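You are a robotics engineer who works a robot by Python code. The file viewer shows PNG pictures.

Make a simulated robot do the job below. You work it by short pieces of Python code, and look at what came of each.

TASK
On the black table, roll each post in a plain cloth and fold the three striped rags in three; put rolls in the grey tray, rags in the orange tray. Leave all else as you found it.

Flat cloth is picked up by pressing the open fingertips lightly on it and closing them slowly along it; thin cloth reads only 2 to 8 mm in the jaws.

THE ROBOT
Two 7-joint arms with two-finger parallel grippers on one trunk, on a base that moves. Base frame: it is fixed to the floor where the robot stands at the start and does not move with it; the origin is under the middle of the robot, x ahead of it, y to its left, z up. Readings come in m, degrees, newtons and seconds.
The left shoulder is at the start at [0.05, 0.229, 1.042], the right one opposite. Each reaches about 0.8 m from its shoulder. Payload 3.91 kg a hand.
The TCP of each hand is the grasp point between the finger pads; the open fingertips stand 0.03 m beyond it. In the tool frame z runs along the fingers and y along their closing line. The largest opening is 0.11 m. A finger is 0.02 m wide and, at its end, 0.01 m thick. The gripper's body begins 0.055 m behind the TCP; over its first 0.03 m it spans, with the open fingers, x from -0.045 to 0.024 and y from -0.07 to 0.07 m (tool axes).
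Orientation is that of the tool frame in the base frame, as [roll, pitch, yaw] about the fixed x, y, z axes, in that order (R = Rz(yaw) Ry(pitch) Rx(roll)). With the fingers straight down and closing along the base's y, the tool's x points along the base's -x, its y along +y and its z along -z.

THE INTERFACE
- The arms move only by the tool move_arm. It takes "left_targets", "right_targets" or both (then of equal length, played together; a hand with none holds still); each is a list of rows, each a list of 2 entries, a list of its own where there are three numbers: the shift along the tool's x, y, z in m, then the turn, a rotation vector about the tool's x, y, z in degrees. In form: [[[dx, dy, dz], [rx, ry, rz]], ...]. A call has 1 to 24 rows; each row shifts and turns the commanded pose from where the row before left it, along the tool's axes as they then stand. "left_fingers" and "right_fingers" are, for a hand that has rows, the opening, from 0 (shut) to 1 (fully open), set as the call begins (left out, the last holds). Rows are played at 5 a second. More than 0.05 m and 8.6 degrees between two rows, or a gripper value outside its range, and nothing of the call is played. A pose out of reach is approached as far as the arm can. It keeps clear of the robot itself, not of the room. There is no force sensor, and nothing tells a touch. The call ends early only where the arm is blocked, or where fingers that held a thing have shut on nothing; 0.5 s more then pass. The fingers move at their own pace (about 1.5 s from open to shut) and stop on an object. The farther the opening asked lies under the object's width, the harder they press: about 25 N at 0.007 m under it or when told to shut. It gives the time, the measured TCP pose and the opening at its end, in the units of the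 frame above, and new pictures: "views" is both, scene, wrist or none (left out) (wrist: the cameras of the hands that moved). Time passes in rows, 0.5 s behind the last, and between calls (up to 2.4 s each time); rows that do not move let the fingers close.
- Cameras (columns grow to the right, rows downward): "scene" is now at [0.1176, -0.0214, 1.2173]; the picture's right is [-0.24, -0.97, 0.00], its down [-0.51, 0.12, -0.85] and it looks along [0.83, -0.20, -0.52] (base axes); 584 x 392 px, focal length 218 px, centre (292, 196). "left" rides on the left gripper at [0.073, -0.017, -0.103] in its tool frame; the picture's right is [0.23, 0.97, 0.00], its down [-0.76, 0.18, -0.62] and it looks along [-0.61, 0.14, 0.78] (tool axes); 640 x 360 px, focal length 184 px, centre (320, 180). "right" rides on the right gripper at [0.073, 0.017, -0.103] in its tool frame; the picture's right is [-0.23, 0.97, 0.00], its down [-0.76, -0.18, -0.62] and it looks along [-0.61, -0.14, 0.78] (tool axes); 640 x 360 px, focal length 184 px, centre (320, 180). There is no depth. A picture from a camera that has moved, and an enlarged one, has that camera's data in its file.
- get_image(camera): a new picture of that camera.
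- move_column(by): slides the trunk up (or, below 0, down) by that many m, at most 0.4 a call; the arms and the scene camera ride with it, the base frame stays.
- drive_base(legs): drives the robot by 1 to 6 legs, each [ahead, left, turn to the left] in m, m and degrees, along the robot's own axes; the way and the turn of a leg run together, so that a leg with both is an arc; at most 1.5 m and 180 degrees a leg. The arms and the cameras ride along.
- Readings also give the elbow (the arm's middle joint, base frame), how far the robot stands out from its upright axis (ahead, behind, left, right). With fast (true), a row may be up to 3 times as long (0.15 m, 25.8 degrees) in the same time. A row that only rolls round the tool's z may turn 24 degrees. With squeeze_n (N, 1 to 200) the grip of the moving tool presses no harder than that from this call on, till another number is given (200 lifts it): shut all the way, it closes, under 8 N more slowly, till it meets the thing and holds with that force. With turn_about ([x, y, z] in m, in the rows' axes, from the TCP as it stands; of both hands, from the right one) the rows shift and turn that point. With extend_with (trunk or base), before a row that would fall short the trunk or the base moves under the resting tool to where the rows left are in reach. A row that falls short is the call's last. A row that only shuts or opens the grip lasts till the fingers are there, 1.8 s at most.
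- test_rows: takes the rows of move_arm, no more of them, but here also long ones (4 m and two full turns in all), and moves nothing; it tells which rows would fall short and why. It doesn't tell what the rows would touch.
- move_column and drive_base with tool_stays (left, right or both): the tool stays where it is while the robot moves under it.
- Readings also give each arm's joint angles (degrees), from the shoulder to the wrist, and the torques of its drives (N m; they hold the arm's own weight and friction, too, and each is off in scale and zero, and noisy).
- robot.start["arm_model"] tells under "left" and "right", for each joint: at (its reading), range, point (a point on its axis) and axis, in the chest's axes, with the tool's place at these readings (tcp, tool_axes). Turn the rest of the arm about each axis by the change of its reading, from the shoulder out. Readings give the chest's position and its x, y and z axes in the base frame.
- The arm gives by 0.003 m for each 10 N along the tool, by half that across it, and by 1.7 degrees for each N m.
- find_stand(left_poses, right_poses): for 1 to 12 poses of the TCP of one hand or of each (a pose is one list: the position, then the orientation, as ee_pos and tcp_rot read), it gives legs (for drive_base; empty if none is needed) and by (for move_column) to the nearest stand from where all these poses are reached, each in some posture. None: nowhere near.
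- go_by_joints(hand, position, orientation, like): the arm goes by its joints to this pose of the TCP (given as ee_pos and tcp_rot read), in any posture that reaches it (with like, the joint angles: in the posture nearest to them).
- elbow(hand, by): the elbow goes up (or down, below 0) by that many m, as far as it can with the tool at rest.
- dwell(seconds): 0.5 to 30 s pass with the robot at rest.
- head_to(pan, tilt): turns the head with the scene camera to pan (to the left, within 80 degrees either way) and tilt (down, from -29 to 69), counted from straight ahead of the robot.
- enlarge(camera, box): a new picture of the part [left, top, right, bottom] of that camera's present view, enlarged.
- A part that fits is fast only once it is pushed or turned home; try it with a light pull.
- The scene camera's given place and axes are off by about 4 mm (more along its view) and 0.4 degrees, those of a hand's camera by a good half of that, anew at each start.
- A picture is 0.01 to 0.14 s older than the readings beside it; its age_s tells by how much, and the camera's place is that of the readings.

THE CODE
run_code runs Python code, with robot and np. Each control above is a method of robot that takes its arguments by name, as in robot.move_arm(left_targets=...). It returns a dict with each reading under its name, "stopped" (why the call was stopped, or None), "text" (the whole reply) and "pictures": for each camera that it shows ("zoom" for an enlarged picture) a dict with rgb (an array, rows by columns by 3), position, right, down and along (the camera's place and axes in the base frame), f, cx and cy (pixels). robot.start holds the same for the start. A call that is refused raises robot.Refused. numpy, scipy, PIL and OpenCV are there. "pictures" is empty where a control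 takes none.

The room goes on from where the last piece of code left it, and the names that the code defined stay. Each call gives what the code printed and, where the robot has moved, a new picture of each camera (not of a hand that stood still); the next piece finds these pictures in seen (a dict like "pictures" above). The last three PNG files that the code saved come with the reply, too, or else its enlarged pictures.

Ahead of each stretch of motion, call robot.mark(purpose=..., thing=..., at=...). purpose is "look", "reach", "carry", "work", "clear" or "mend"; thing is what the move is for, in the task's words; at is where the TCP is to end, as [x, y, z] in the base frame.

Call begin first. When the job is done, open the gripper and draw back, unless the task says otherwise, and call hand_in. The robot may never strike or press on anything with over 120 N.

Request:
begin()

```text
The code runs in /workdir/runs/start0.
time: 0.0
left_ee_pos: [0.4119, 0.0692, 1.0128]
left_tcp_rot: [-179.9, -0.5, -179.7]
left_grip_width: 0.11
left_joint angles: [113.1, 26.4, -89.1, 98.6, -67.2, 97.8, -105.7]
left_joint torques: [10.67, 0.69, 6.32, -1.53, 0.07, 0.02, -0.12]
left_elbow: [0.3132, 0.3491, 1.1551]
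right_ee_pos: [0.3678, -0.1924, 1.0601]
right_tcp_rot: [-179.9, -0.4, 179.9]
right_grip_width: 0.11
right_joint angles: [136.2, 47.0, -106.3, 110.0, -54.7, 97.4, -119.1]
right_joint torques: [8.48, -3.2, 4.67, -3.05, 0.05, -0.05, 0.08]
right_elbow: [0.2101, -0.4431, 1.2012]
trunk travel left (down, up): [-0.262, 0.241]
robot x, y, heading: [-0.0004, 0.004, -0.1]
stands out: [0.46, 0.3, 0.4, 0.51]
chest position: [0.0002, 0.0001, 1.0425]
chest axes: [[1.0, 0.0, 0.0], [0.0, 1.0, 0.0], [0.0, 0.0, 1.0]]
head pan, tilt: [-13.6, 31.5]
at 0 s; pictures: scene, right, left
```

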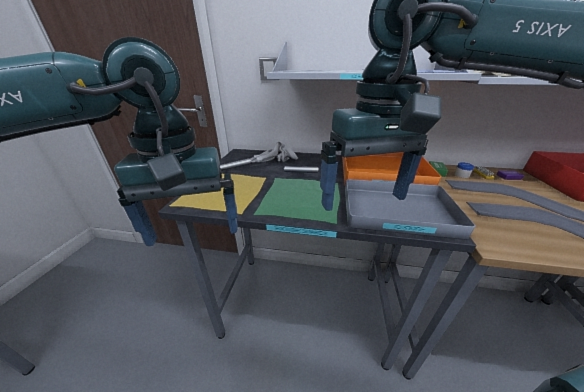

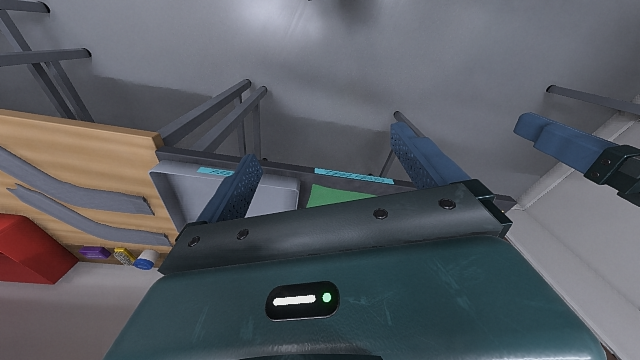

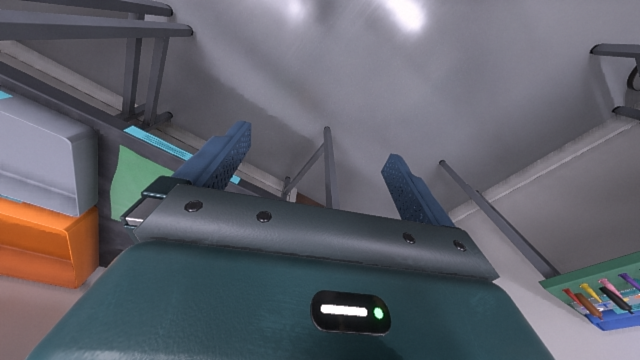

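```python
import numpy as np, cv2
from PIL import Image
print(robot.start.keys())
for k,v in robot.start.items():
    if k not in('pictures','text'): print(k,v)
print({k:(v if k!='rgb' else v.shape) for k,v in robot.start['pictures']['scene'].items()})
r=robot.enlarge(camera='scene',box=[150,130,350,250])
print({k:(v if k!='rgb' else v.shape) for k,v in r['pictures']['zoom'].items()})
r2=robot.enlarge(camera='scene',box=[320,130,520,260])
```

```text
dict_keys(['stopped', 'text', 'time', 'left_ee_pos', 'left_tcp_rot', 'left_grip_width', 'left_joint angles', 'left_joint torques', 'left_elbow', 'right_ee_pos', 'right_tcp_rot', 'right_grip_width', 'right_joint angles', 'right_joint torques', 'right_elbow', 'trunk travel left (down, up)', 'robot x, y, heading', 'stands out', 'chest position', 'chest axes', 'head pan, tilt', 'pictures', 'arm_model'])
stopped None
time 0.0
left_ee_pos [0.4119, 0.0692, 1.0128]
left_tcp_rot [-179.9, -0.5, -179.7]
left_grip_width 0.11
left_joint angles [113.1, 26.4, -89.1, 98.6, -67.2, 97.8, -105.7]
left_joint torques [10.67, 0.69, 6.32, -1.53, 0.07, 0.02, -0.12]
left_elbow [0.3132, 0.3491, 1.1551]
right_ee_pos [0.3678, -0.1924, 1.0601]
right_tcp_rot [-179.9, -0.4, 179.9]
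right_grip_width 0.11
right_joint angles [136.2, 47.0, -106.3, 110.0, -54.7, 97.4, -119.1]
right_joint torques [8.48, -3.2, 4.67, -3.05, 0.05, -0.05, 0.08]
right_elbow [0.2101, -0.4431, 1.2012]
trunk travel left (down, up) [-0.262, 0.241]
robot x, y, heading [-0.0004, 0.004, -0.1]
stands out [0.46, 0.3, 0.4, 0.51]
chest position [0.0002, 0.0001, 1.0425]
chest axes [[1.0, 0.0, 0.0], [0.0, 1.0, 0.0], [0.0, 0.0, 1.0]]
head pan, tilt [-13.6, 31.5]
arm_model {'left': {'at': [113.14, 26.4, -89.13, 98.59, -67.18, 97.76, -105.74], 'range': [[-66.0, 170.0], [-23.0, 147.0], [-147.0, 147.0], [2.0, 144.0], [-164.0, 164.0], [-115.0, 115.0], [-172.0, 172.0]], 'point': [[0.05, 0.1646, 0.0], [0.05, 0.229, 0.0], [0.1266, 0.2704, 0.0327], [0.3134, 0.3489, 0.1129], [0.3573, 0.2637, 0.1333], [0.4135, 0.0695, 0.1606], [0.413, 0.0694, 0.1056]], 'axis': [[0.0, -1.0, 0.0], [-0.3929, 0.0, 0.9196], [-0.8236, -0.4447, -0.352], [0.3991, -0.0136, -0.9168], [-0.2753, 0.952, -0.134], [0.9609, 0.2767, -0.0088], [0.0087, 0.0014, 1.0]], 'slides': [False, False, False, False, False, False, False], 'tcp': [0.4118, 0.0692, -0.0294], 'tool_axes': [[-0.9999, -0.0057, 0.0087], [-0.0057, 1.0, -0.0014], [-0.0087, -0.0014, -1.0]]}, 'right': {'at': [136.2, 46.97, -106.31, 110.05, -54.66, 97.41, -119.1], 'range': [[-66.0, 170.0], [-23.0, 147.0], [-147.0, 147.0], [2.0, 144.0], [-164.0, 164.0], [-115.0, 115.0], [-172.0, 172.0]], 'point': [[0.05, -0.1646, 0.0], [0.05, -0.229, 0.0], [0.0939, -0.297, 0.0458], [0.2102, -0.4425, 0.1589], [0.2703, -0.3686, 0.1822], [0.3692, -0.192, 0.2076], [0.3688, -0.1921, 0.1526]], 'axis': [[0.0, -1.0, 0.0], [0.7218, 0.0, -0.6921], [0.4723, -0.731, 0.4925], [-0.5506, 0.1917, 0.8125], [0.4847, 0.8658, 0.1242], [-0.8729, 0.4879, 0.0053], [-0.007, -0.0017, -1.0]], 'slides': [False, False,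 False, False, False, False, False], 'tcp': [0.3679, -0.1923, 0.0176], 'tool_axes': [[-1.0, 0.0018, 0.007], [0.0017, 1.0, -0.0017], [-0.007, -0.0017, -1.0]]}}
{'position': array([ 0.1176, -0.0214,  1.2173]), 'right': array([-0.2357, -0.9718,  0.    ]), 'down': array([-0.5084,  0.1233, -0.8522]), 'along': array([ 0.8282, -0.2008, -0.5232]), 'f': 217.7, 'cx': 292.0, 'cy': 196.0, 'age_s': 0.021, 'rgb': (392, 584, 3)}
{'position': array([ 0.1176, -0.0214,  1.2173]), 'right': array([-0.2357, -0.9718,  0.    ]), 'down': array([-0.5084,  0.1233, -0.8522]), 'along': array([ 0.8282, -0.2008, -0.5232]), 'f': 635.6, 'cx': 414.6, 'cy': 213.5, 'age_s': 0.021, 'rgb': (392, 584, 3)}
at 0 s; pictures: 002_zoom.png, 003_zoom.png
```

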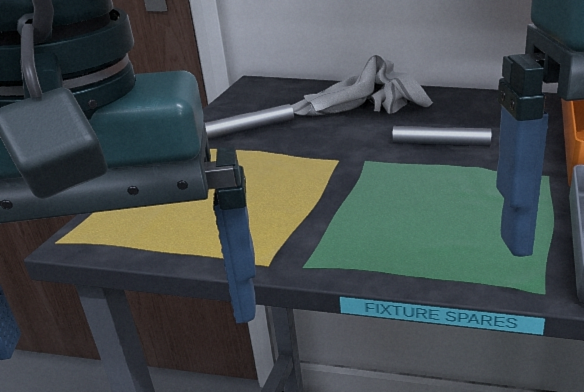

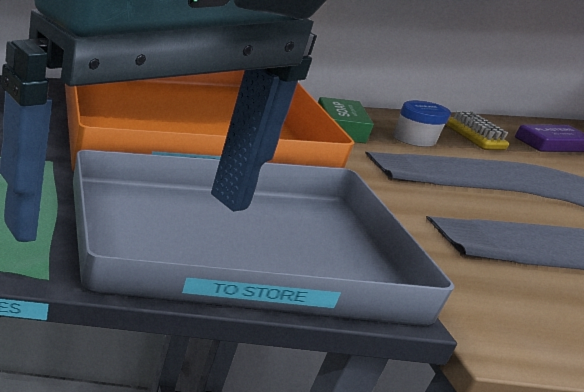

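```python
def save(pic,name,scale=1):
    im=Image.fromarray(np.asarray(pic['rgb']).astype(np.uint8))
    if scale!=1: im=im.resize((int(im.width*scale),int(im.height*scale)),Image.LANCZOS)
    im.save(name)
a=robot.enlarge(camera='scene',box=[434,150,584,250])['pictures']['zoom']
b=robot.enlarge(camera='scene',box=[210,130,330,190])['pictures']['zoom']
c=robot.enlarge(camera='scene',box=[240,20,540,220])['pictures']['zoom']
save(a,'a.png',1.5);save(b,'b.png',1.5);save(c,'c.png',1.5)
```

```text
at 0 s; pictures: a.png, b.png, c.png
```

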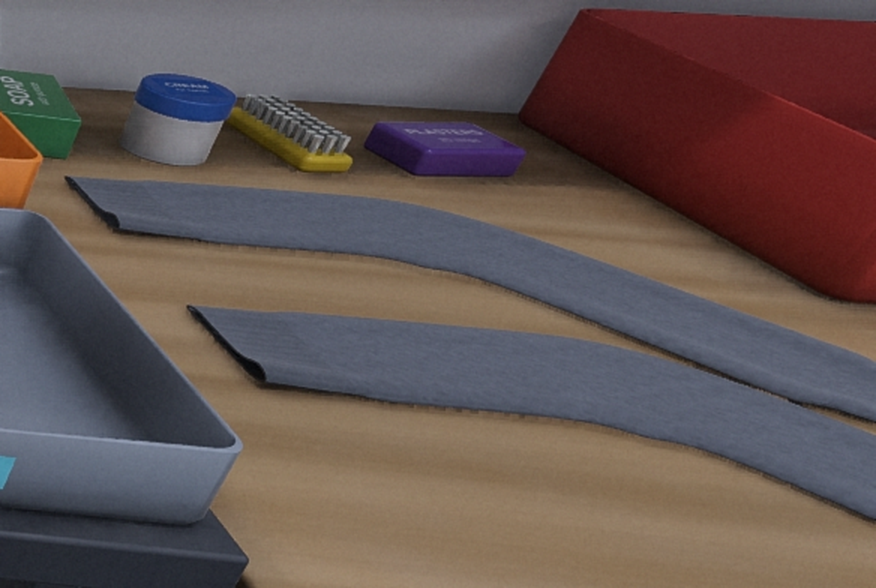

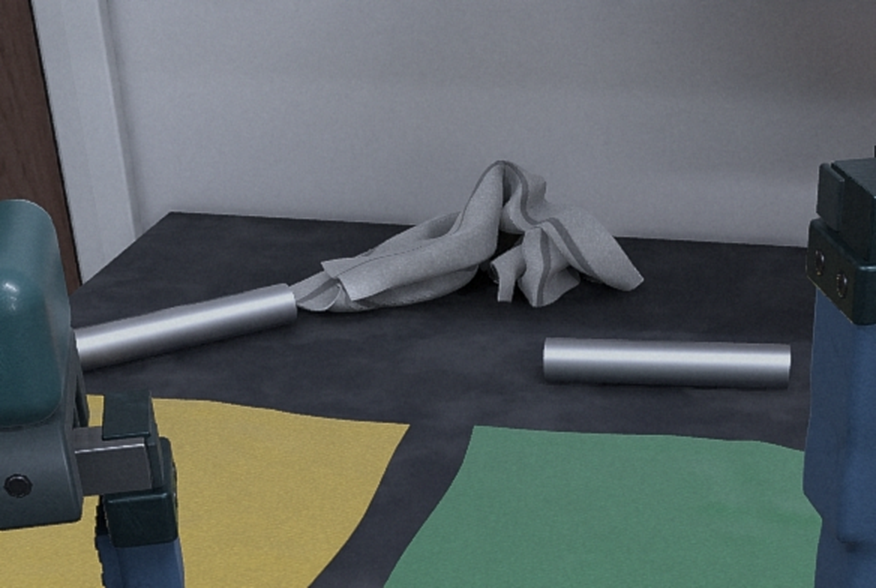

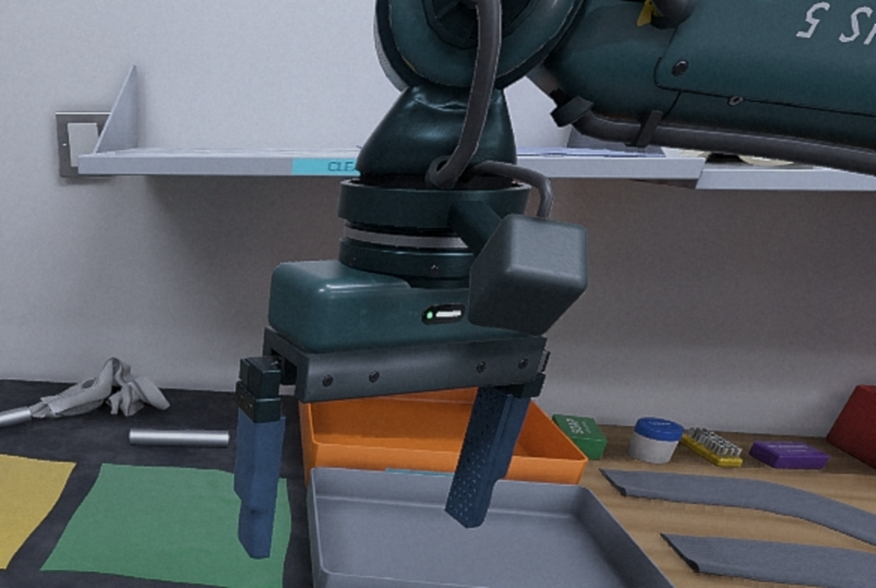

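```python
robot.mark(purpose="look",thing="the striped rags",at=[0.37,-0.19,1.06])
r=robot.head_to(pan=-55,tilt=25); p1=r['pictures']['scene']; save(p1,'a.png',1.5)
r=robot.head_to(pan=50,tilt=28); p2=r['pictures']['scene']; save(p2,'b.png',1.5)
```

```text
at 4 s; pictures: scene, a.png, b.png
```

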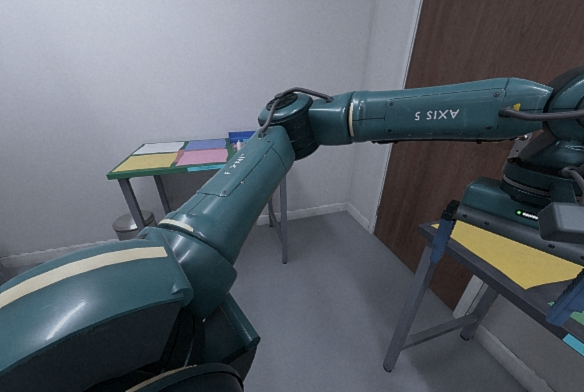

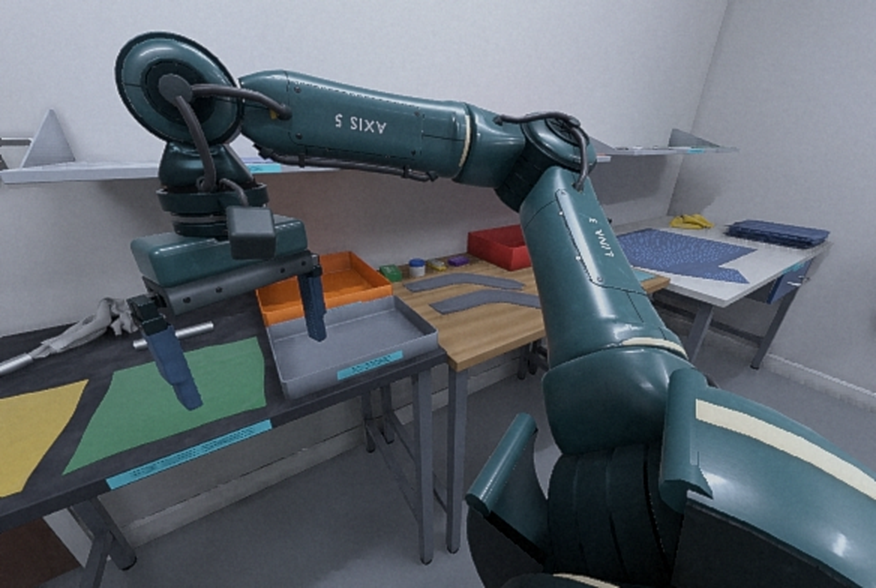

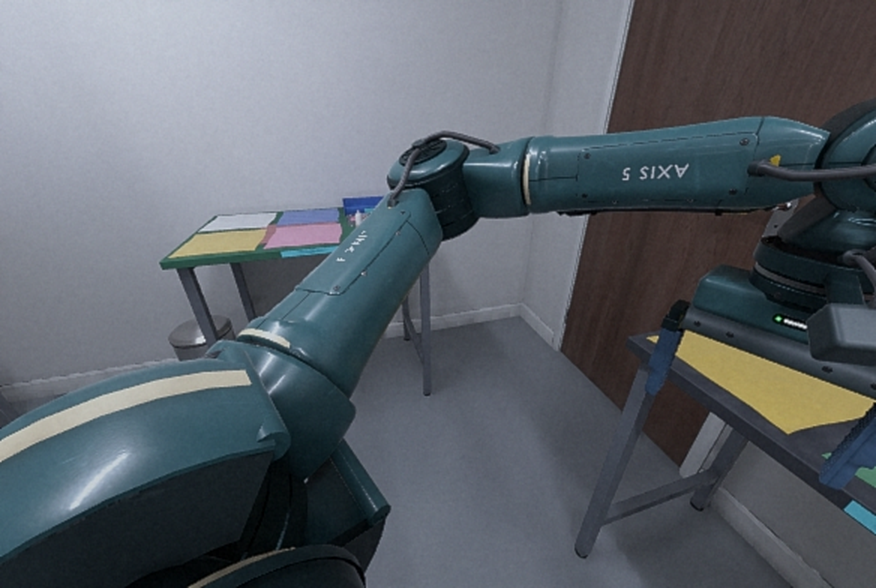

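```python
robot.mark(purpose="look",thing="the striped rags on the shelf",at=[0.37,-0.19,1.29])
r=robot.move_column(by=0.23)
r=robot.head_to(pan=-10,tilt=30); p3=r['pictures']['scene']; save(p3,'a.png',1.5)
print(r['text'])
```

```text
time: 8.9
left_ee_pos: [0.4117, 0.069, 1.2432]
left_tcp_rot: [-179.9, -0.5, -179.7]
left_grip_width: 0.11
left_joint angles: [113.0, 26.4, -89.0, 98.6, -67.2, 97.8, -105.7]
left_joint torques: [10.81, 0.67, 6.22, -0.87, 0.04, 0.06, -0.12]
left_elbow: [0.314, 0.349, 1.385]
right_ee_pos: [0.3678, -0.1923, 1.2898]
right_tcp_rot: [-179.9, -0.4, 179.9]
right_grip_width: 0.11
right_joint angles: [136.2, 47.0, -106.3, 110.0, -54.7, 97.4, -119.1]
right_joint torques: [8.56, -3.24, 4.65, -2.97, 0.06, -0.05, 0.08]
right_elbow: [0.21, -0.4429, 1.431]
trunk travel left (down, up): [-0.492, 0.011]
robot x, y, heading: [-0.0004, 0.004, -0.1]
stands out: [0.46, 0.3, 0.4, 0.51]
chest position: [-0.0001, -0.0001, 1.2722]
chest axes: [[1.0, 0.0, 0.0], [0.0, 1.0, 0.0], [0.0, 0.0, 1.0]]
head pan, tilt: [-10.1, 30.0]
at 9 s; pictures: scene, right, left, a.png
```

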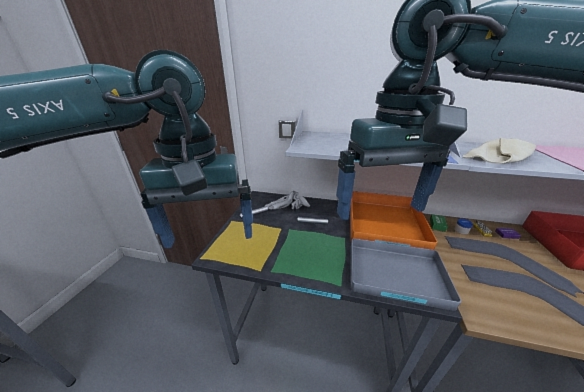

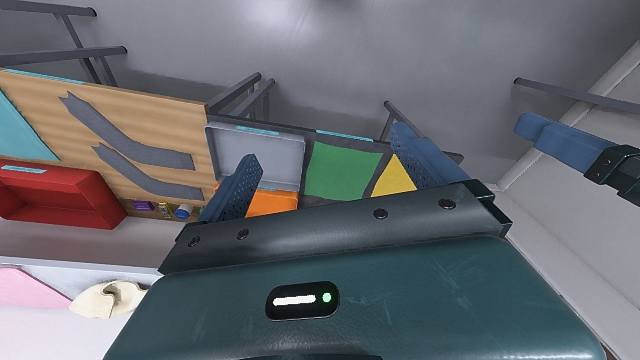

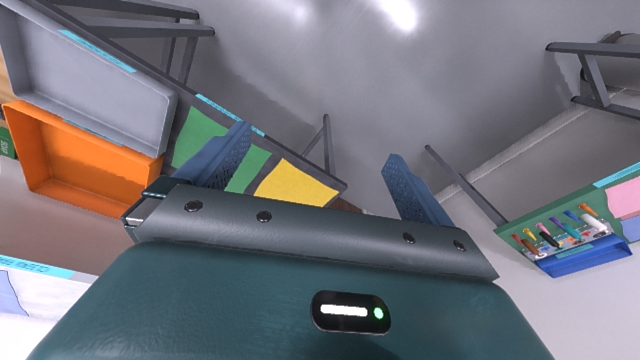

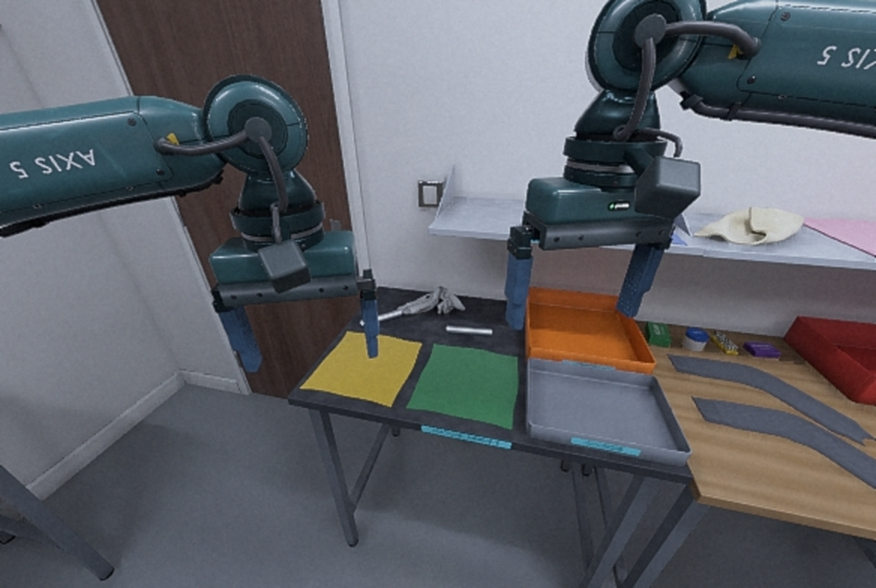

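```python
a=robot.enlarge(camera='scene',box=[275,105,395,185])['pictures']['zoom']
b=robot.enlarge(camera='scene',box=[420,110,540,190])['pictures']['zoom']
c=robot.enlarge(camera='left',box=[0,240,150,340])['pictures']['zoom']
save(a,'a.png',1.5);save(b,'b.png',1.5);save(c,'c.png',1.5)
```

```text
at 9 s; pictures: a.png, b.png, c.png
```

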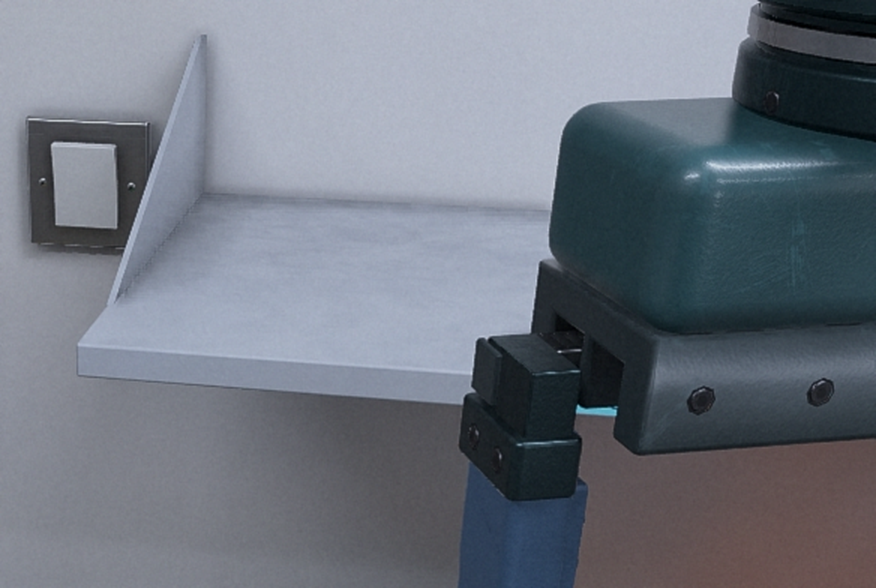

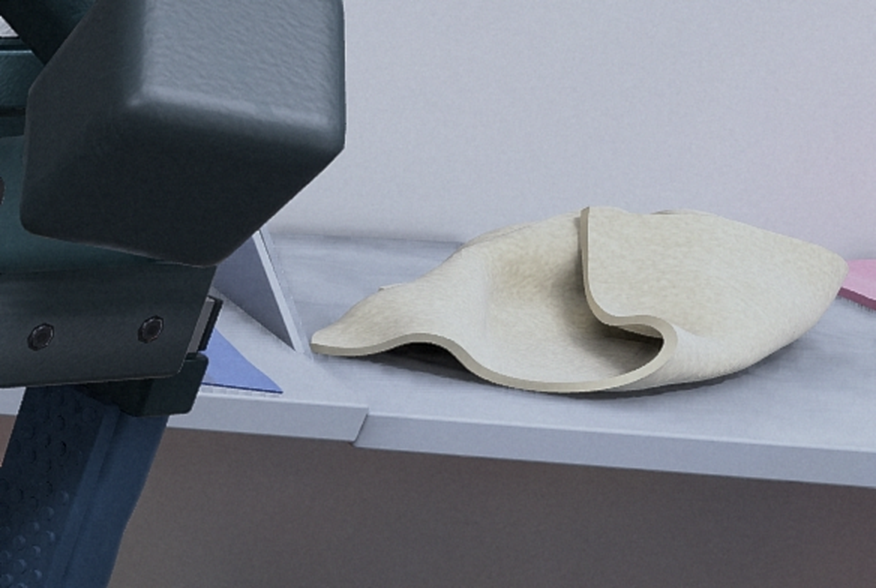

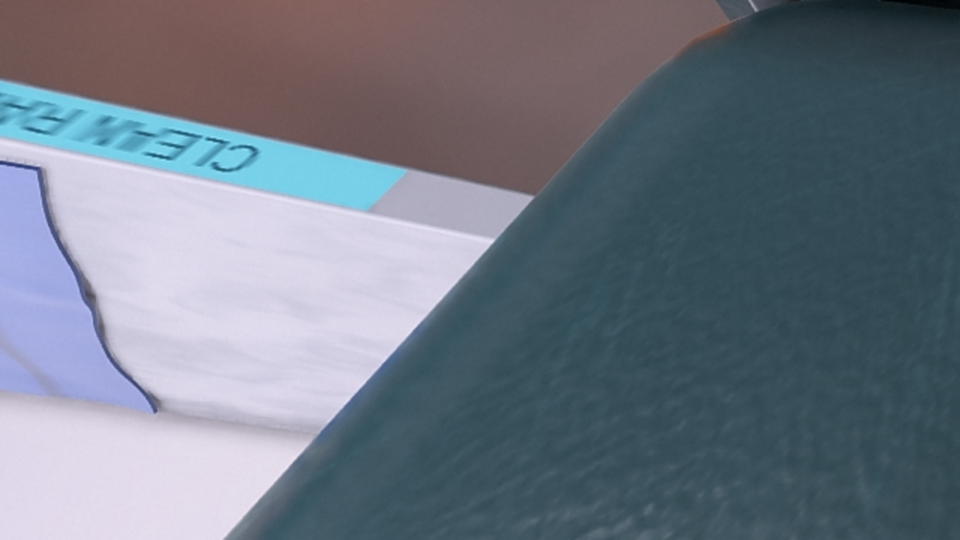

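```python
from scipy.spatial.transform import Rotation as Rot
def ray(p,u,v):
    d=np.array(p['along'])+np.array(p['right'])*(u-p['cx'])/p['f']+np.array(p['down'])*(v-p['cy'])/p['f']
    return np.array(p['position']),d/np.linalg.norm(d)
def onz(p,u,v,z):
    o,d=ray(p,u,v); return o+d*(z-o[2])/d[2]
def proj(p,X):
    X=np.atleast_2d(X)-np.array(p['position'])
    z=X@np.array(p['along'])
    return np.c_[p['cx']+p['f']*(X@np.array(p['right']))/z,p['cy']+p['f']*(X@np.array(p['down']))/z]
def tri(*obs):
    A=np.zeros((3,3));b=np.zeros(3)
    for p,u,v in obs:
        o,d=ray(p,u,v);M=np.eye(3)-np.outer(d,d);A+=M;b+=M@o
    X=np.linalg.solve(A,b)
    return X,[float(np.round(np.linalg.norm(np.cross(X-ray(p,u,v)[0],ray(p,u,v)[1])),4)) for p,u,v in obs]
np.set_printoptions(precision=4,suppress=True,linewidth=160)
p0=robot.start['pictures']['scene']
z1=robot.enlarge(camera='scene',box=[185,180,365,300])['pictures']['zoom']; save(z1,'a.png',2)
z2=robot.enlarge(camera='scene',box=[325,180,505,330])['pictures']['zoom']; save(z2,'b.png',2)
print(z1['f'],z1['rgb'].shape,z2['rgb'].shape)
```

```text
706.2 (392, 584, 3) (392, 584, 3)
at 9 s; pictures: a.png, b.png
```

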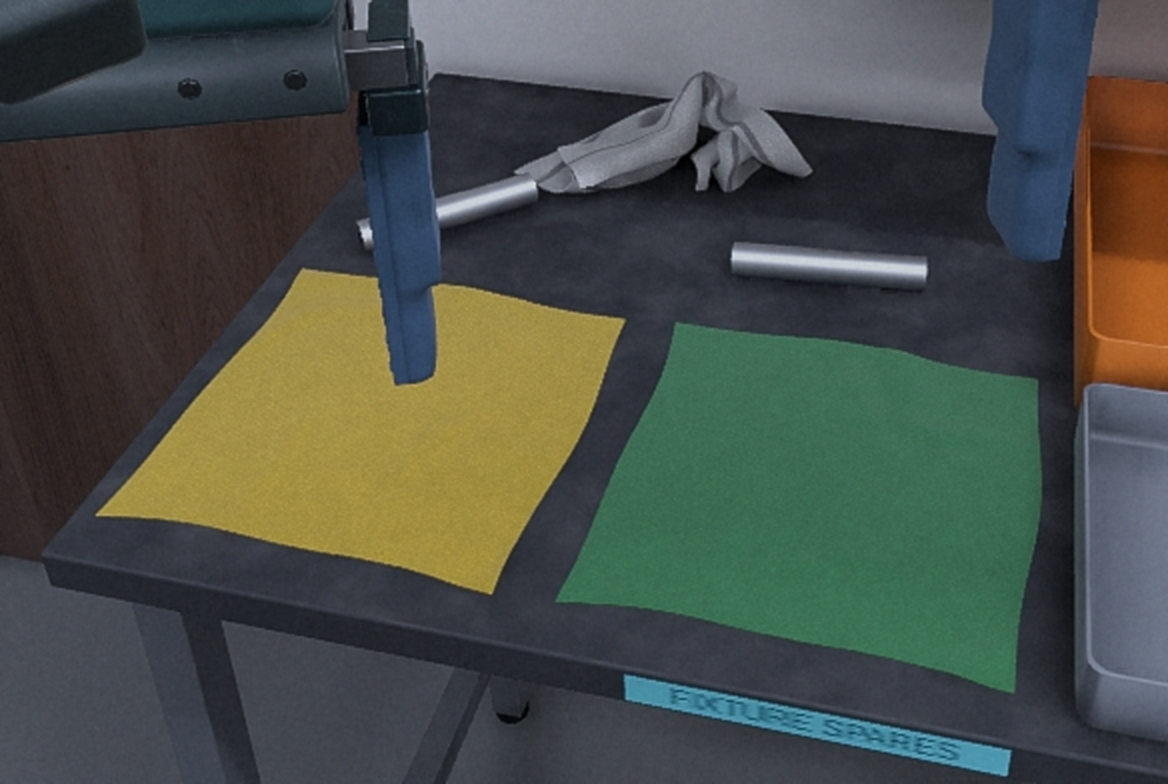

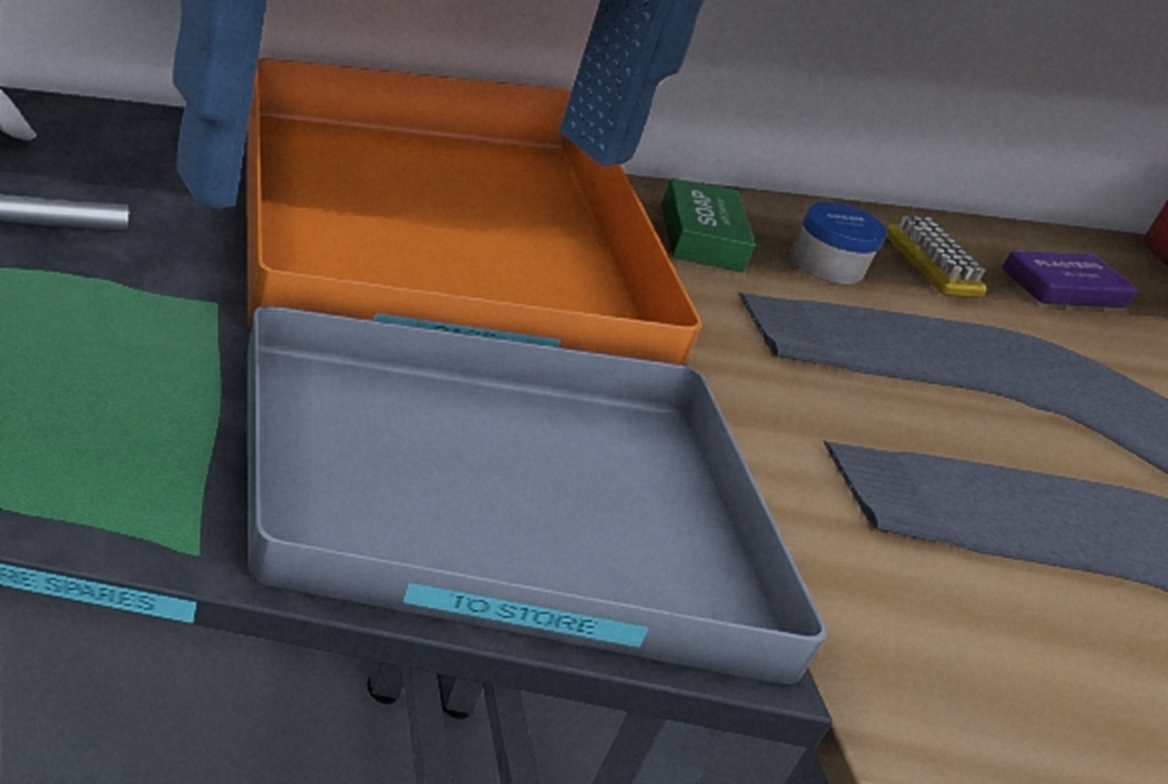

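```python
q0=dict(p0);q0.update(f=635.6,cx=414.6,cy=213.5)
for n,a,b in [('Yfr',(339,160),(626,319)),('Gfl',(365,161),(677,323)),('Gnl',(302,267),(556,601)),('Gnr',(545,294),(1015,692)),('Ynr',(271,267),(493,594)),('Ynl',(54,243),(96,515)),('tab bl',(243,76),(438,74)),('tab fl',(25,259),(42,555)),('post2L',(393,135),(732,259)),('post2R',(492,138),(927,274))]:
    print(n,tri((q0,*a),(z1,b[0]/2,b[1]/2)))
# shelf
s1=dict(p0); k=584/300; 
print('shelf FL',tri((p0,240+79/876*300,20+155/588*200),(p3,275+78/876*120,105+343/588*80)))
print('shelf BL tip',tri((p0,240+135/876*300,20+64/588*200),(p3,275+203/876*120,105+35/588*80)))
```

```text
Yfr (array([ 0.8987, -0.1052,  0.8251]), [0.0007, 0.0007])
Gfl (array([ 0.8895, -0.1397,  0.8239]), [0.0009, 0.0009])
Gnl (array([ 0.6584, -0.0341,  0.8284]), [0.0008, 0.0008])
Gnr (array([ 0.5625, -0.2616,  0.8245]), [0.0009, 0.0009])
Ynr (array([ 0.6751, -0.0015,  0.8218]), [0.0005, 0.0005])
Ynl (array([0.771 , 0.2262, 0.8255]), [0.0005, 0.0005])
tab bl (array([1.2938, 0.0183, 0.8196]), [0.0013, 0.0013])
tab fl (array([0.7447, 0.2497, 0.8259]), [0.0007, 0.0007])
post2L (array([ 0.9452, -0.1904,  0.8325]), [0.0005, 0.0005])
post2R (array([ 0.9039, -0.3268,  0.8314]), [0.0002, 0.0002])
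shelf FL (array([ 0.887 , -0.1288,  1.19  ]), [0.0001, 0.0001])
shelf BL tip (array([ 1.1803, -0.2555,  1.289 ]), [0.0007, 0.0007])
at 9 s; pictures: none, as the robot has not moved
```

```python
TH=np.radians(-22.9); TO=np.array([0.7447,0.2497,0.]); ZT=0.824
def setT(th,o):
    global TH,TO,RT
    TH=th;TO=np.array(o); RT=Rot.from_euler('z',TH).as_matrix()
setT(TH,TO)
def W(p): return np.asarray(p,float)@RT.T+TO      # table frame -> base frame
def T(p): return (np.asarray(p,float)-TO)@RT
def ortho(p,z,u0,u1,v0,v1,res=0.001,grid=0.05,name=None):
    us=np.arange(u1,u0,-res); vs=np.arange(v1,v0,-res)
    U,V=np.meshgrid(us,vs,indexing='ij')
    X=W(np.c_[U.ravel(),V.ravel(),np.full(U.size,z)])
    px=proj(p,X).reshape(*U.shape,2).astype(np.float32)-0.5
    im=cv2.remap(np.asarray(p['rgb']).astype(np.uint8),px[...,0],px[...,1],cv2.INTER_CUBIC)
    raw=im.copy()
    if grid:
        ov=im.copy()
        for u in np.arange(np.ceil(u0/grid)*grid,u1,grid):
            y=int(round((u1-u)/res)); cv2.line(ov,(0,y),(im.shape[1],y),(255,255,255),1)
        for v in np.arange(np.ceil(v0/grid)*grid,v1,grid):
            x=int(round((v1-v)/res)); cv2.line(ov,(x,0),(x,im.shape[0]),(255,255,255),1)
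        im=cv2.addWeighted(ov,0.25,im,0.75,0)
        for u in np.arange(np.ceil(u0/grid)*grid,u1,grid):
            y=int(round((u1-u)/res)); cv2.putText(im,'%.2f'%u,(2,y-2),0,0.4,(255,60,60),1)
        for v in np.arange(np.ceil(v0/grid)*grid,v1,grid):
            x=int(round((v1-v)/res)); cv2.putText(im,'%.2f'%v,(x+2,12),0,0.4,(255,60,60),1)
    if name: Image.fromarray(im).save(name)
    return raw
ortho(p3,ZT,-0.05,0.65,-1.05,0.05,name='b.png')
robot.mark(purpose="look",thing="the black table",at=[0.37,-0.19,1.29])
r=robot.head_to(pan=-10,tilt=69); p4=r['pictures']['scene']; save(p4,'a.png',1.5)
print(T([0,0,0]),p4['position'])
```

```text
[-0.5888 -0.5198  0.    ] [ 0.0848 -0.0099  1.3975]
at 10 s; pictures: scene, b.png, a.png
```

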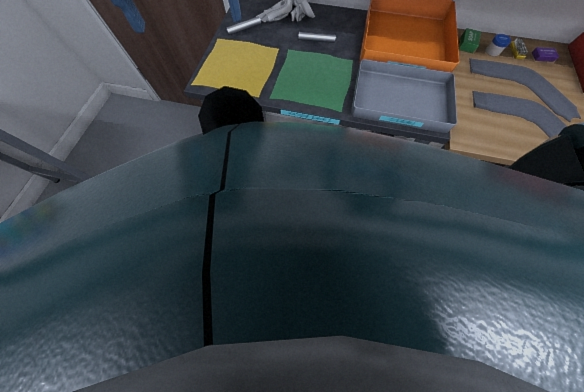

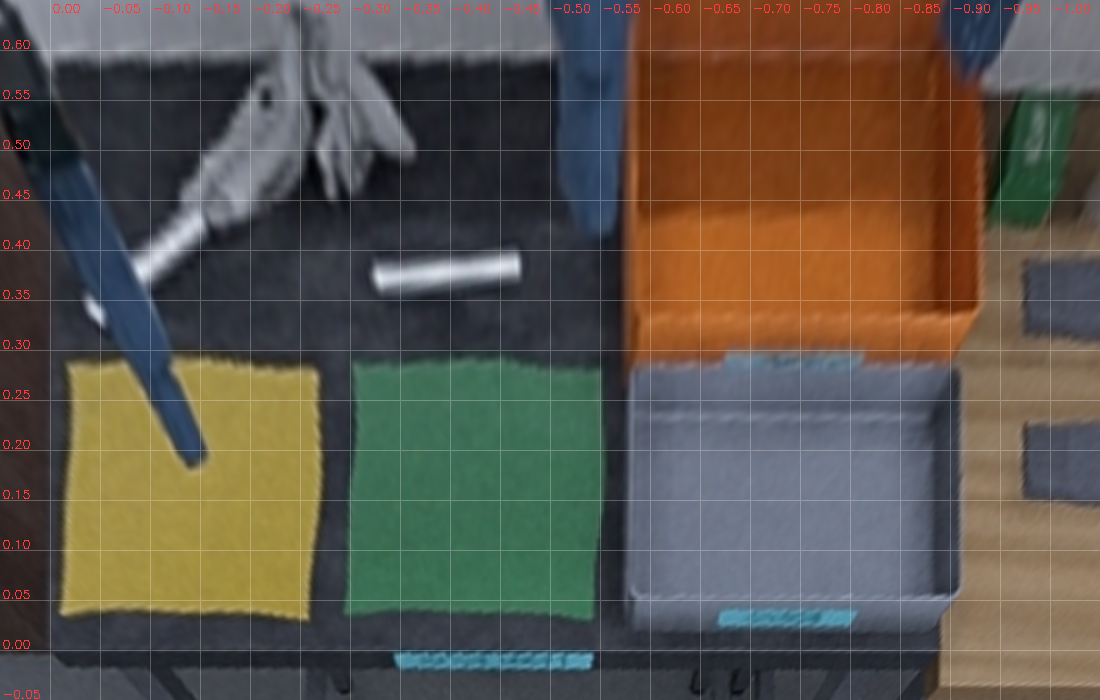

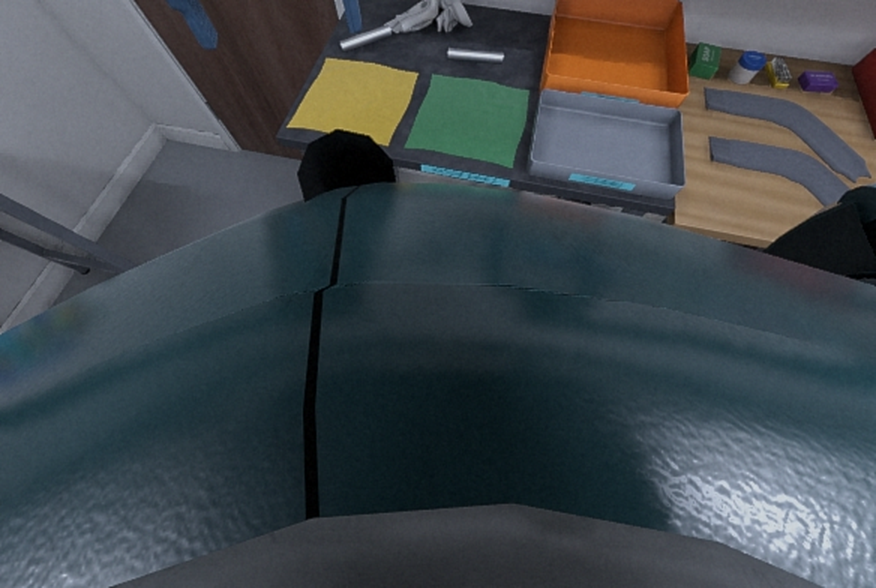

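```python
print('legs',T(onz(p0,220,338,0)),T(onz(p0,385,369,0)),T(onz(p0,407,378,0)),T(onz(p0,251,264,0)))
AM=robot.start['arm_model']
def fk(h,q,full=False):
    m=AM[h]; R=np.eye(3); t=np.zeros(3); pts=[];ax=[]
    for i in range(7):
        a=np.array(m['axis'][i]);a=a/np.linalg.norm(a);p=np.array(m['point'][i])
        pts.append(R@p+t);ax.append(R@a)
        Ri=Rot.from_rotvec(a*np.radians(q[i]-m['at'][i])).as_matrix()
        t=R@(p-Ri@p)+t; R=R@Ri
    P=R@np.array(m['tcp'])+t; A=R@np.array(m['tool_axes']).T
    return (P,A,np.array(pts),np.array(ax)) if full else (P,A)
print(fk('left',robot.start['left_joint angles']))
robot.mark(purpose="look",thing="the black table",at=[0.37,-0.19,1.29])
r=robot.head_to(pan=0,tilt=35); p5=r['pictures']['scene']; print(p5['position'])
a=robot.enlarge(camera='scene',box=[340,90,540,220])['pictures']['zoom']; save(a,'a.png',2)
b=robot.enlarge(camera='scene',box=[150,110,350,240])['pictures']['zoom']; save(b,'b.png',2)
for u in (-0.3,):
    for h,pp in (('right',[0.365,-0.39,0.86]),('left',[0.365,-0.09,0.86])):
        pose=list(W(pp))+[180,0,180-23]
        print(h,robot.find_stand(**{h+'_poses':[pose]})['text'])
```

```text
legs [ 0.0366 -0.0326 -0.    ] [ 0.0344 -0.85    0.    ] [ 0.015  -0.9415  0.    ] [ 0.5293 -0.036   0.    ]
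(array([ 0.4117,  0.0693, -0.0295]), array([[-0.9999, -0.0061, -0.009 ],
       [-0.0061,  1.    , -0.001 ],
       [ 0.009 , -0.001 , -1.    ]]))
[ 0.1184 -0.0001  1.4417]
right legs: [[0.45, 0.0, 0.0]]
by: -0.1
left legs: [[0.45, 0.0, 0.0], [0.0, 0.0, -30.0]]
by: -0.1
at 12 s; pictures: scene, a.png, b.png
```

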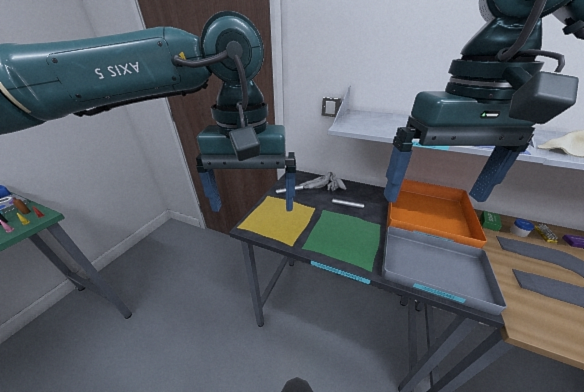

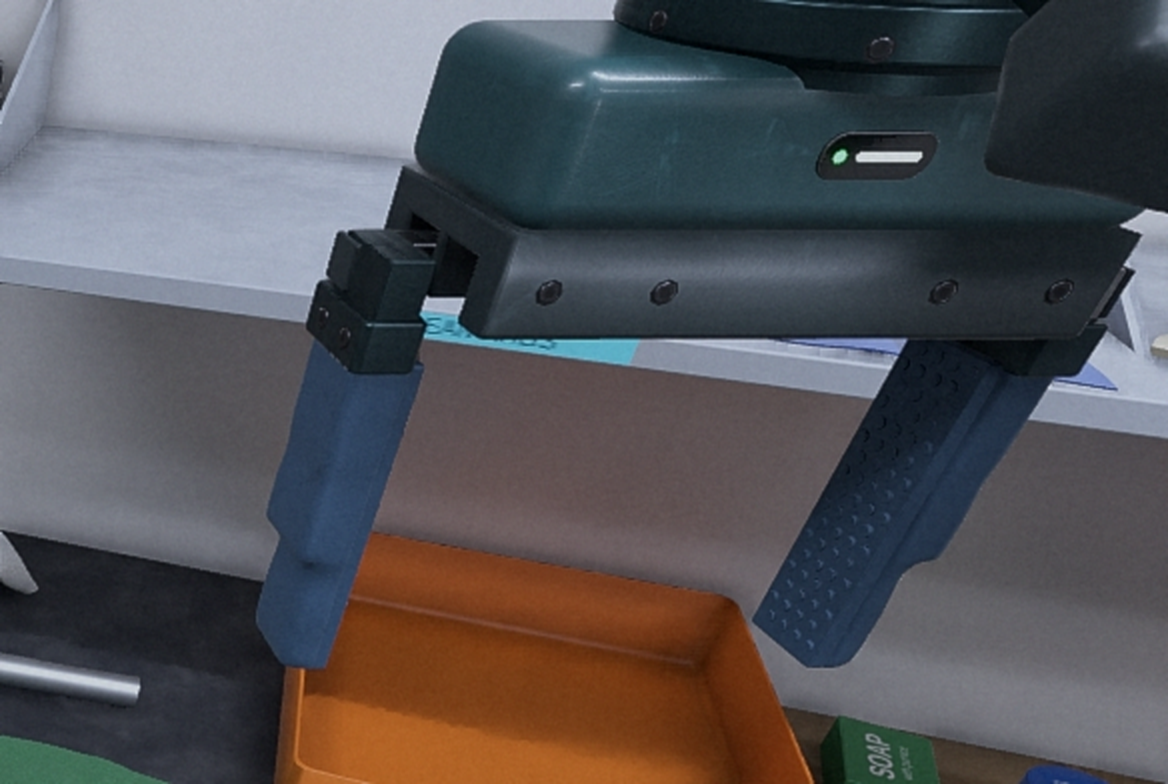

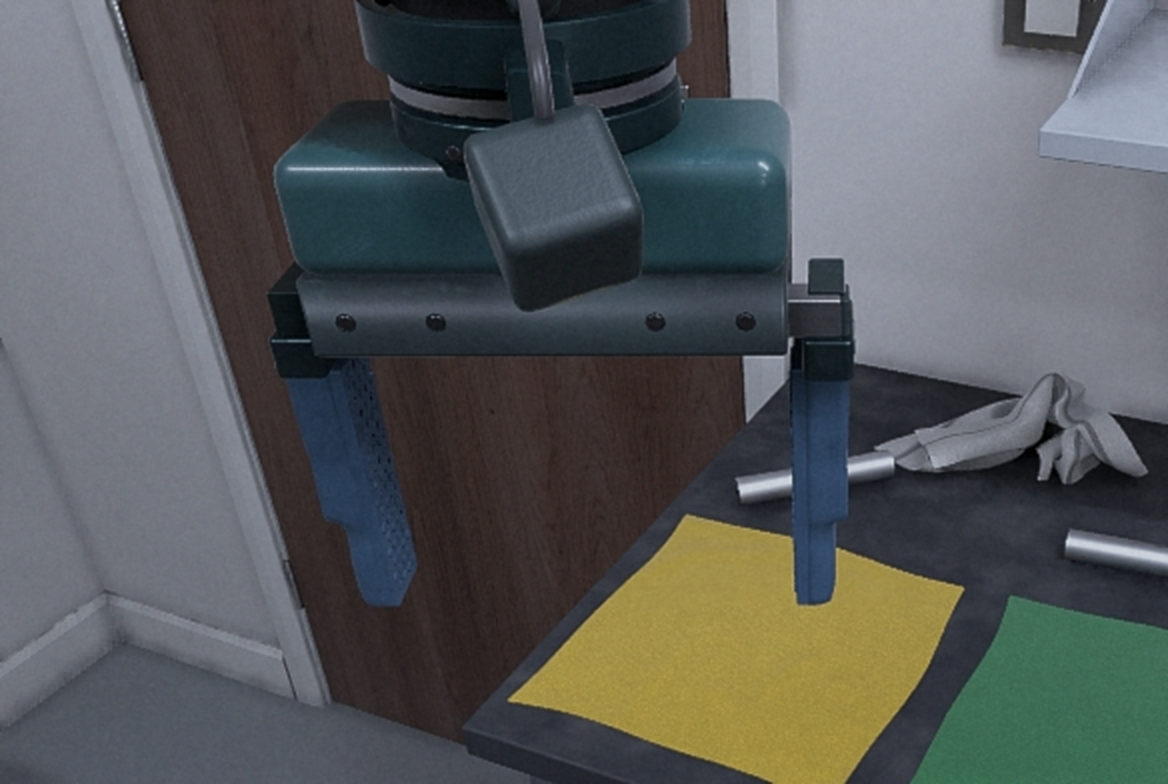

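```python
from scipy.optimize import least_squares
from scipy.spatial.transform import Slerp
R0=np.diag([-1.,1.,-1.])
def rot(ax,deg): return Rot.from_euler(ax,deg,degrees=True).as_matrix()
def ori(yaw=0,pitch=0,roll=0,az=0):
    # table-frame tool rotation. yaw: spin about vertical first; pitch>0: fingers point forward (+u); roll>0: fingers point left (+v); az: turn all about vertical
    return rot('z',az)@rot('x',roll)@rot('y',-pitch)@rot('z',yaw)@R0
def ik(h,P,R,stand,cz,q0=None,hd=0):
    # P,R in table frame (z absolute); stand=(u,v)
    Rc=rot('z',hd)
    Pc=Rc.T@(np.array(P)-np.array([stand[0],stand[1],cz])); R=Rc.T@R
    rg=np.array(AM[h]['range']); q0=np.array(AM[h]['at'] if q0 is None else q0,float)
    def f(q):
        p,A=fk(h,q); return np.r_[(p-Pc)*1000,Rot.from_matrix(A@R.T).as_rotvec()*300,(q-q0)*0.004]
    s=least_squares(f,np.clip(q0,rg[:,0]+2.1,rg[:,1]-2.1),bounds=(rg[:,0]+2,rg[:,1]-2))
    p,A,pts,ax=fk(h,s.x,True)
    return s.x,np.linalg.norm(s.fun[:6]),Rc@pts[3]+[stand[0],stand[1],cz]
st=(-0.31,-0.28)
def chk(h,P,R,cz=1.15,q0=None,n=''):
    best=None
    for j7 in (-120,0,120):
        q=np.array(AM[h]['at']);q[6]=j7
        s=ik(h,P,R,st,cz,q if q0 is None else q0)
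        if best is None or s[1]<best[1]-0.1: best=s
    print(n,h,np.round(best[0]),'err %.1f'%best[1],'elbow',np.round(best[2],2))
for y in (90,-90):
    print('yaw',y,'tool x',ori(y)[:,0])
    chk('right',[0.365,-0.39,0.856],ori(y,20),n='post2')
    chk('left',[0.365,-0.09,0.856],ori(y,20,az=-35),n='post1')
    for v in (-0.135,-0.42):
        for p in (0,-45):
            chk('right',[0.05 if p==0 else 0.15,v-0.08,0.856],ori(y,p),n='edge %d'%p)
            chk('left',[0.05 if p==0 else 0.15,v+0.08,0.856],ori(y,p),n='edge %d'%p)
for h,v in (('left',-0.135),('right',-0.42)):
    for u in (0.08,0.28): chk(h,[u,v,0.87],ori(180,55),n='roll')
```

```text
yaw 90 tool x [-0. -1.  0.]
post2 right [  92.    4. -130.   42.  -70.   49.  127.] err 0.0 elbow [ 0.05 -0.52  1.15]
post1 left [  82.   20.  -99.   42.  -81.   57. -105.] err 0.0 elbow [0.03 0.04 1.1 ]
edge 0 right [ 122.  -21. -142.   96.  -43.   34.  165.] err 0.0 elbow [-0.01 -0.39  1.29]
edge 0 left [  84.   58. -104.  123. -104.   76.  -23.] err 0.0 elbow [-0.08  0.2   1.13]
edge -45 right [ 74. -21. -90.  13. -73. 111. 127.] err 24.5 elbow [ 0.01 -0.38  1.07]
edge -45 left [  82.   23. -111.   51.  -60.  108.  -64.] err 0.0 elbow [0.03 0.05 1.1 ]
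edge 0 right [  96.   55. -119.  123. -100.   68.  159.] err 0.0 elbow [-0.07 -0.75  1.16]
edge 0 left [  83.    5. -102.   96.  -98.   78.    3.] err 0.0 elbow [ 0.05 -0.05  1.11]
edge -45 right [  92.   17. -136.   51.  -40.   99.  110.] err 0.0 elbow [ 0.04 -0.59  1.14]
edge -45 left [ 74. -21. -90.  12. -73. 112. -54.] err 22.4 elbow [ 0.01 -0.18  1.07]
yaw -90 tool x [-0.  1.  0.]
post2 right [  90.    5. -125.   42.  -76.   51.  -52.] err 0.0 elbow [ 0.05 -0.52  1.14]
post1 left [  83.   20. -102.   42.  -79.   56.   75.] err 0.0 elbow [0.03 0.04 1.11]
edge 0 right [ 104.   -5. -123.   96.  -77.   55.    2.] err 0.0 elbow [ 0.04 -0.46  1.21]
edge 0 left [  80.   59. -100.  123. -105.   77.  156.] err 0.0 elbow [-0.09  0.2   1.12]
edge -45 right [ 74. -21. -90.  13. -73. 111. -53.] err 24.5 elbow [ 0.01 -0.38  1.07]
edge -45 left [  86.   22. -119.   51.  -54.  105.  114.] err 0.0 elbow [0.03 0.05 1.12]
edge 0 right [  99.   54. -122.  123. -100.   66.  -20.] err 0.0 elbow [-0.06 -0.75  1.17]
edge 0 left [ 122.  -21. -142.   96.  -42.   33.  164.] err 0.0 elbow [-0.01 -0.17  1.29]
edge -45 right [  89.   20. -127.   51.  -47.  102.  -67.] err 0.0 elbow [ 0.04 -0.6   1.13]
edge -45 left [ 74. -21. -90.  12. -73. 112. 126.] err 22.4 elbow [ 0.01 -0.18  1.07]
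roll left [ 103.   17. -145.  136. -162.   87.  143.] err 17.9 elbow [0.04 0.03 1.2 ]
roll left [  89.   31. -122.   98. -162.   57.  107.] err 0.0 elbow [0.01 0.1  1.14]
roll right [ 103.   17. -145.  135. -162.   87.  144.] err 15.2 elbow [ 0.04 -0.59  1.2 ]
roll right [  88.   31. -120.   98. -162.   57.  106.] err 0.0 elbow [ 0.01 -0.65  1.13]
at 12 s; pictures: none, as the robot has not moved
```

```python
def leg_to(u,v,hd_deg,cur):
    tgt=W([u,v,0])[:2]; th0=np.radians(cur[2]); d=rot('z',-cur[2])[:2,:2]@(tgt-np.array(cur[:2]))
    th=np.radians(np.degrees(TH)+hd_deg-cur[2])
    V=np.eye(2) if abs(th)<1e-4 else np.array([[np.sin(th),-(1-np.cos(th))],[1-np.cos(th),np.sin(th)]])/th
    a=np.linalg.solve(V,d); return [float(a[0]),float(a[1]),float(np.degrees(th))]
lg=leg_to(-0.31,-0.28,0,[-0.0004,0.004,-0.1]); print(lg)
robot.mark(purpose="reach",thing="the posts on the black table",at=[float(x) for x in W([0.06,-0.47,1.29])])
r=robot.drive_base(legs=[lg]); print(r['text']); last=r
print(T(r['robot x, y, heading'][:2]+[0]))
p6=r['pictures']['scene']; save(p6,'a.png',2)
```

```text
[0.3240630202904056, 0.17728178894382896, -22.8]
time: 14.2
left_ee_pos: [0.7569, 0.0156, 1.2435]
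left_tcp_rot: [-179.9, -0.5, 157.8]
left_grip_width: 0.11
left_joint angles: [113.0, 26.4, -89.0, 98.6, -67.2, 97.9, -105.7]
left_joint torques: [11.11, 0.81, 6.44, -1.28, -0.04, 0.01, -0.11]
left_elbow: [0.7739, 0.312, 1.3851]
right_ee_pos: [0.6163, -0.2092, 1.2902]
right_tcp_rot: [-179.9, -0.4, 157.4]
right_grip_width: 0.11
right_joint angles: [136.2, 47.0, -106.3, 110.0, -54.6, 97.5, -119.1]
right_joint torques: [8.77, -2.93, 4.67, -2.77, -0.01, -0.12, 0.09]
right_elbow: [0.3758, -0.3801, 1.4311]
trunk travel left (down, up): [-0.492, 0.011]
robot x, y, heading: [0.3478, 0.1092, -22.7]
stands out: [0.46, 0.3, 0.4, 0.51]
chest position: [0.3502, 0.1089, 1.2722]
chest axes: [[0.924, -0.3824, 0.0008], [0.3824, 0.924, 0.0005], [-0.001, -0.0002, 1.0]]
head pan, tilt: [-0.1, 34.9]
[-0.3109 -0.2839  0.    ]
at 14 s; pictures: scene, right, left, a.png
```

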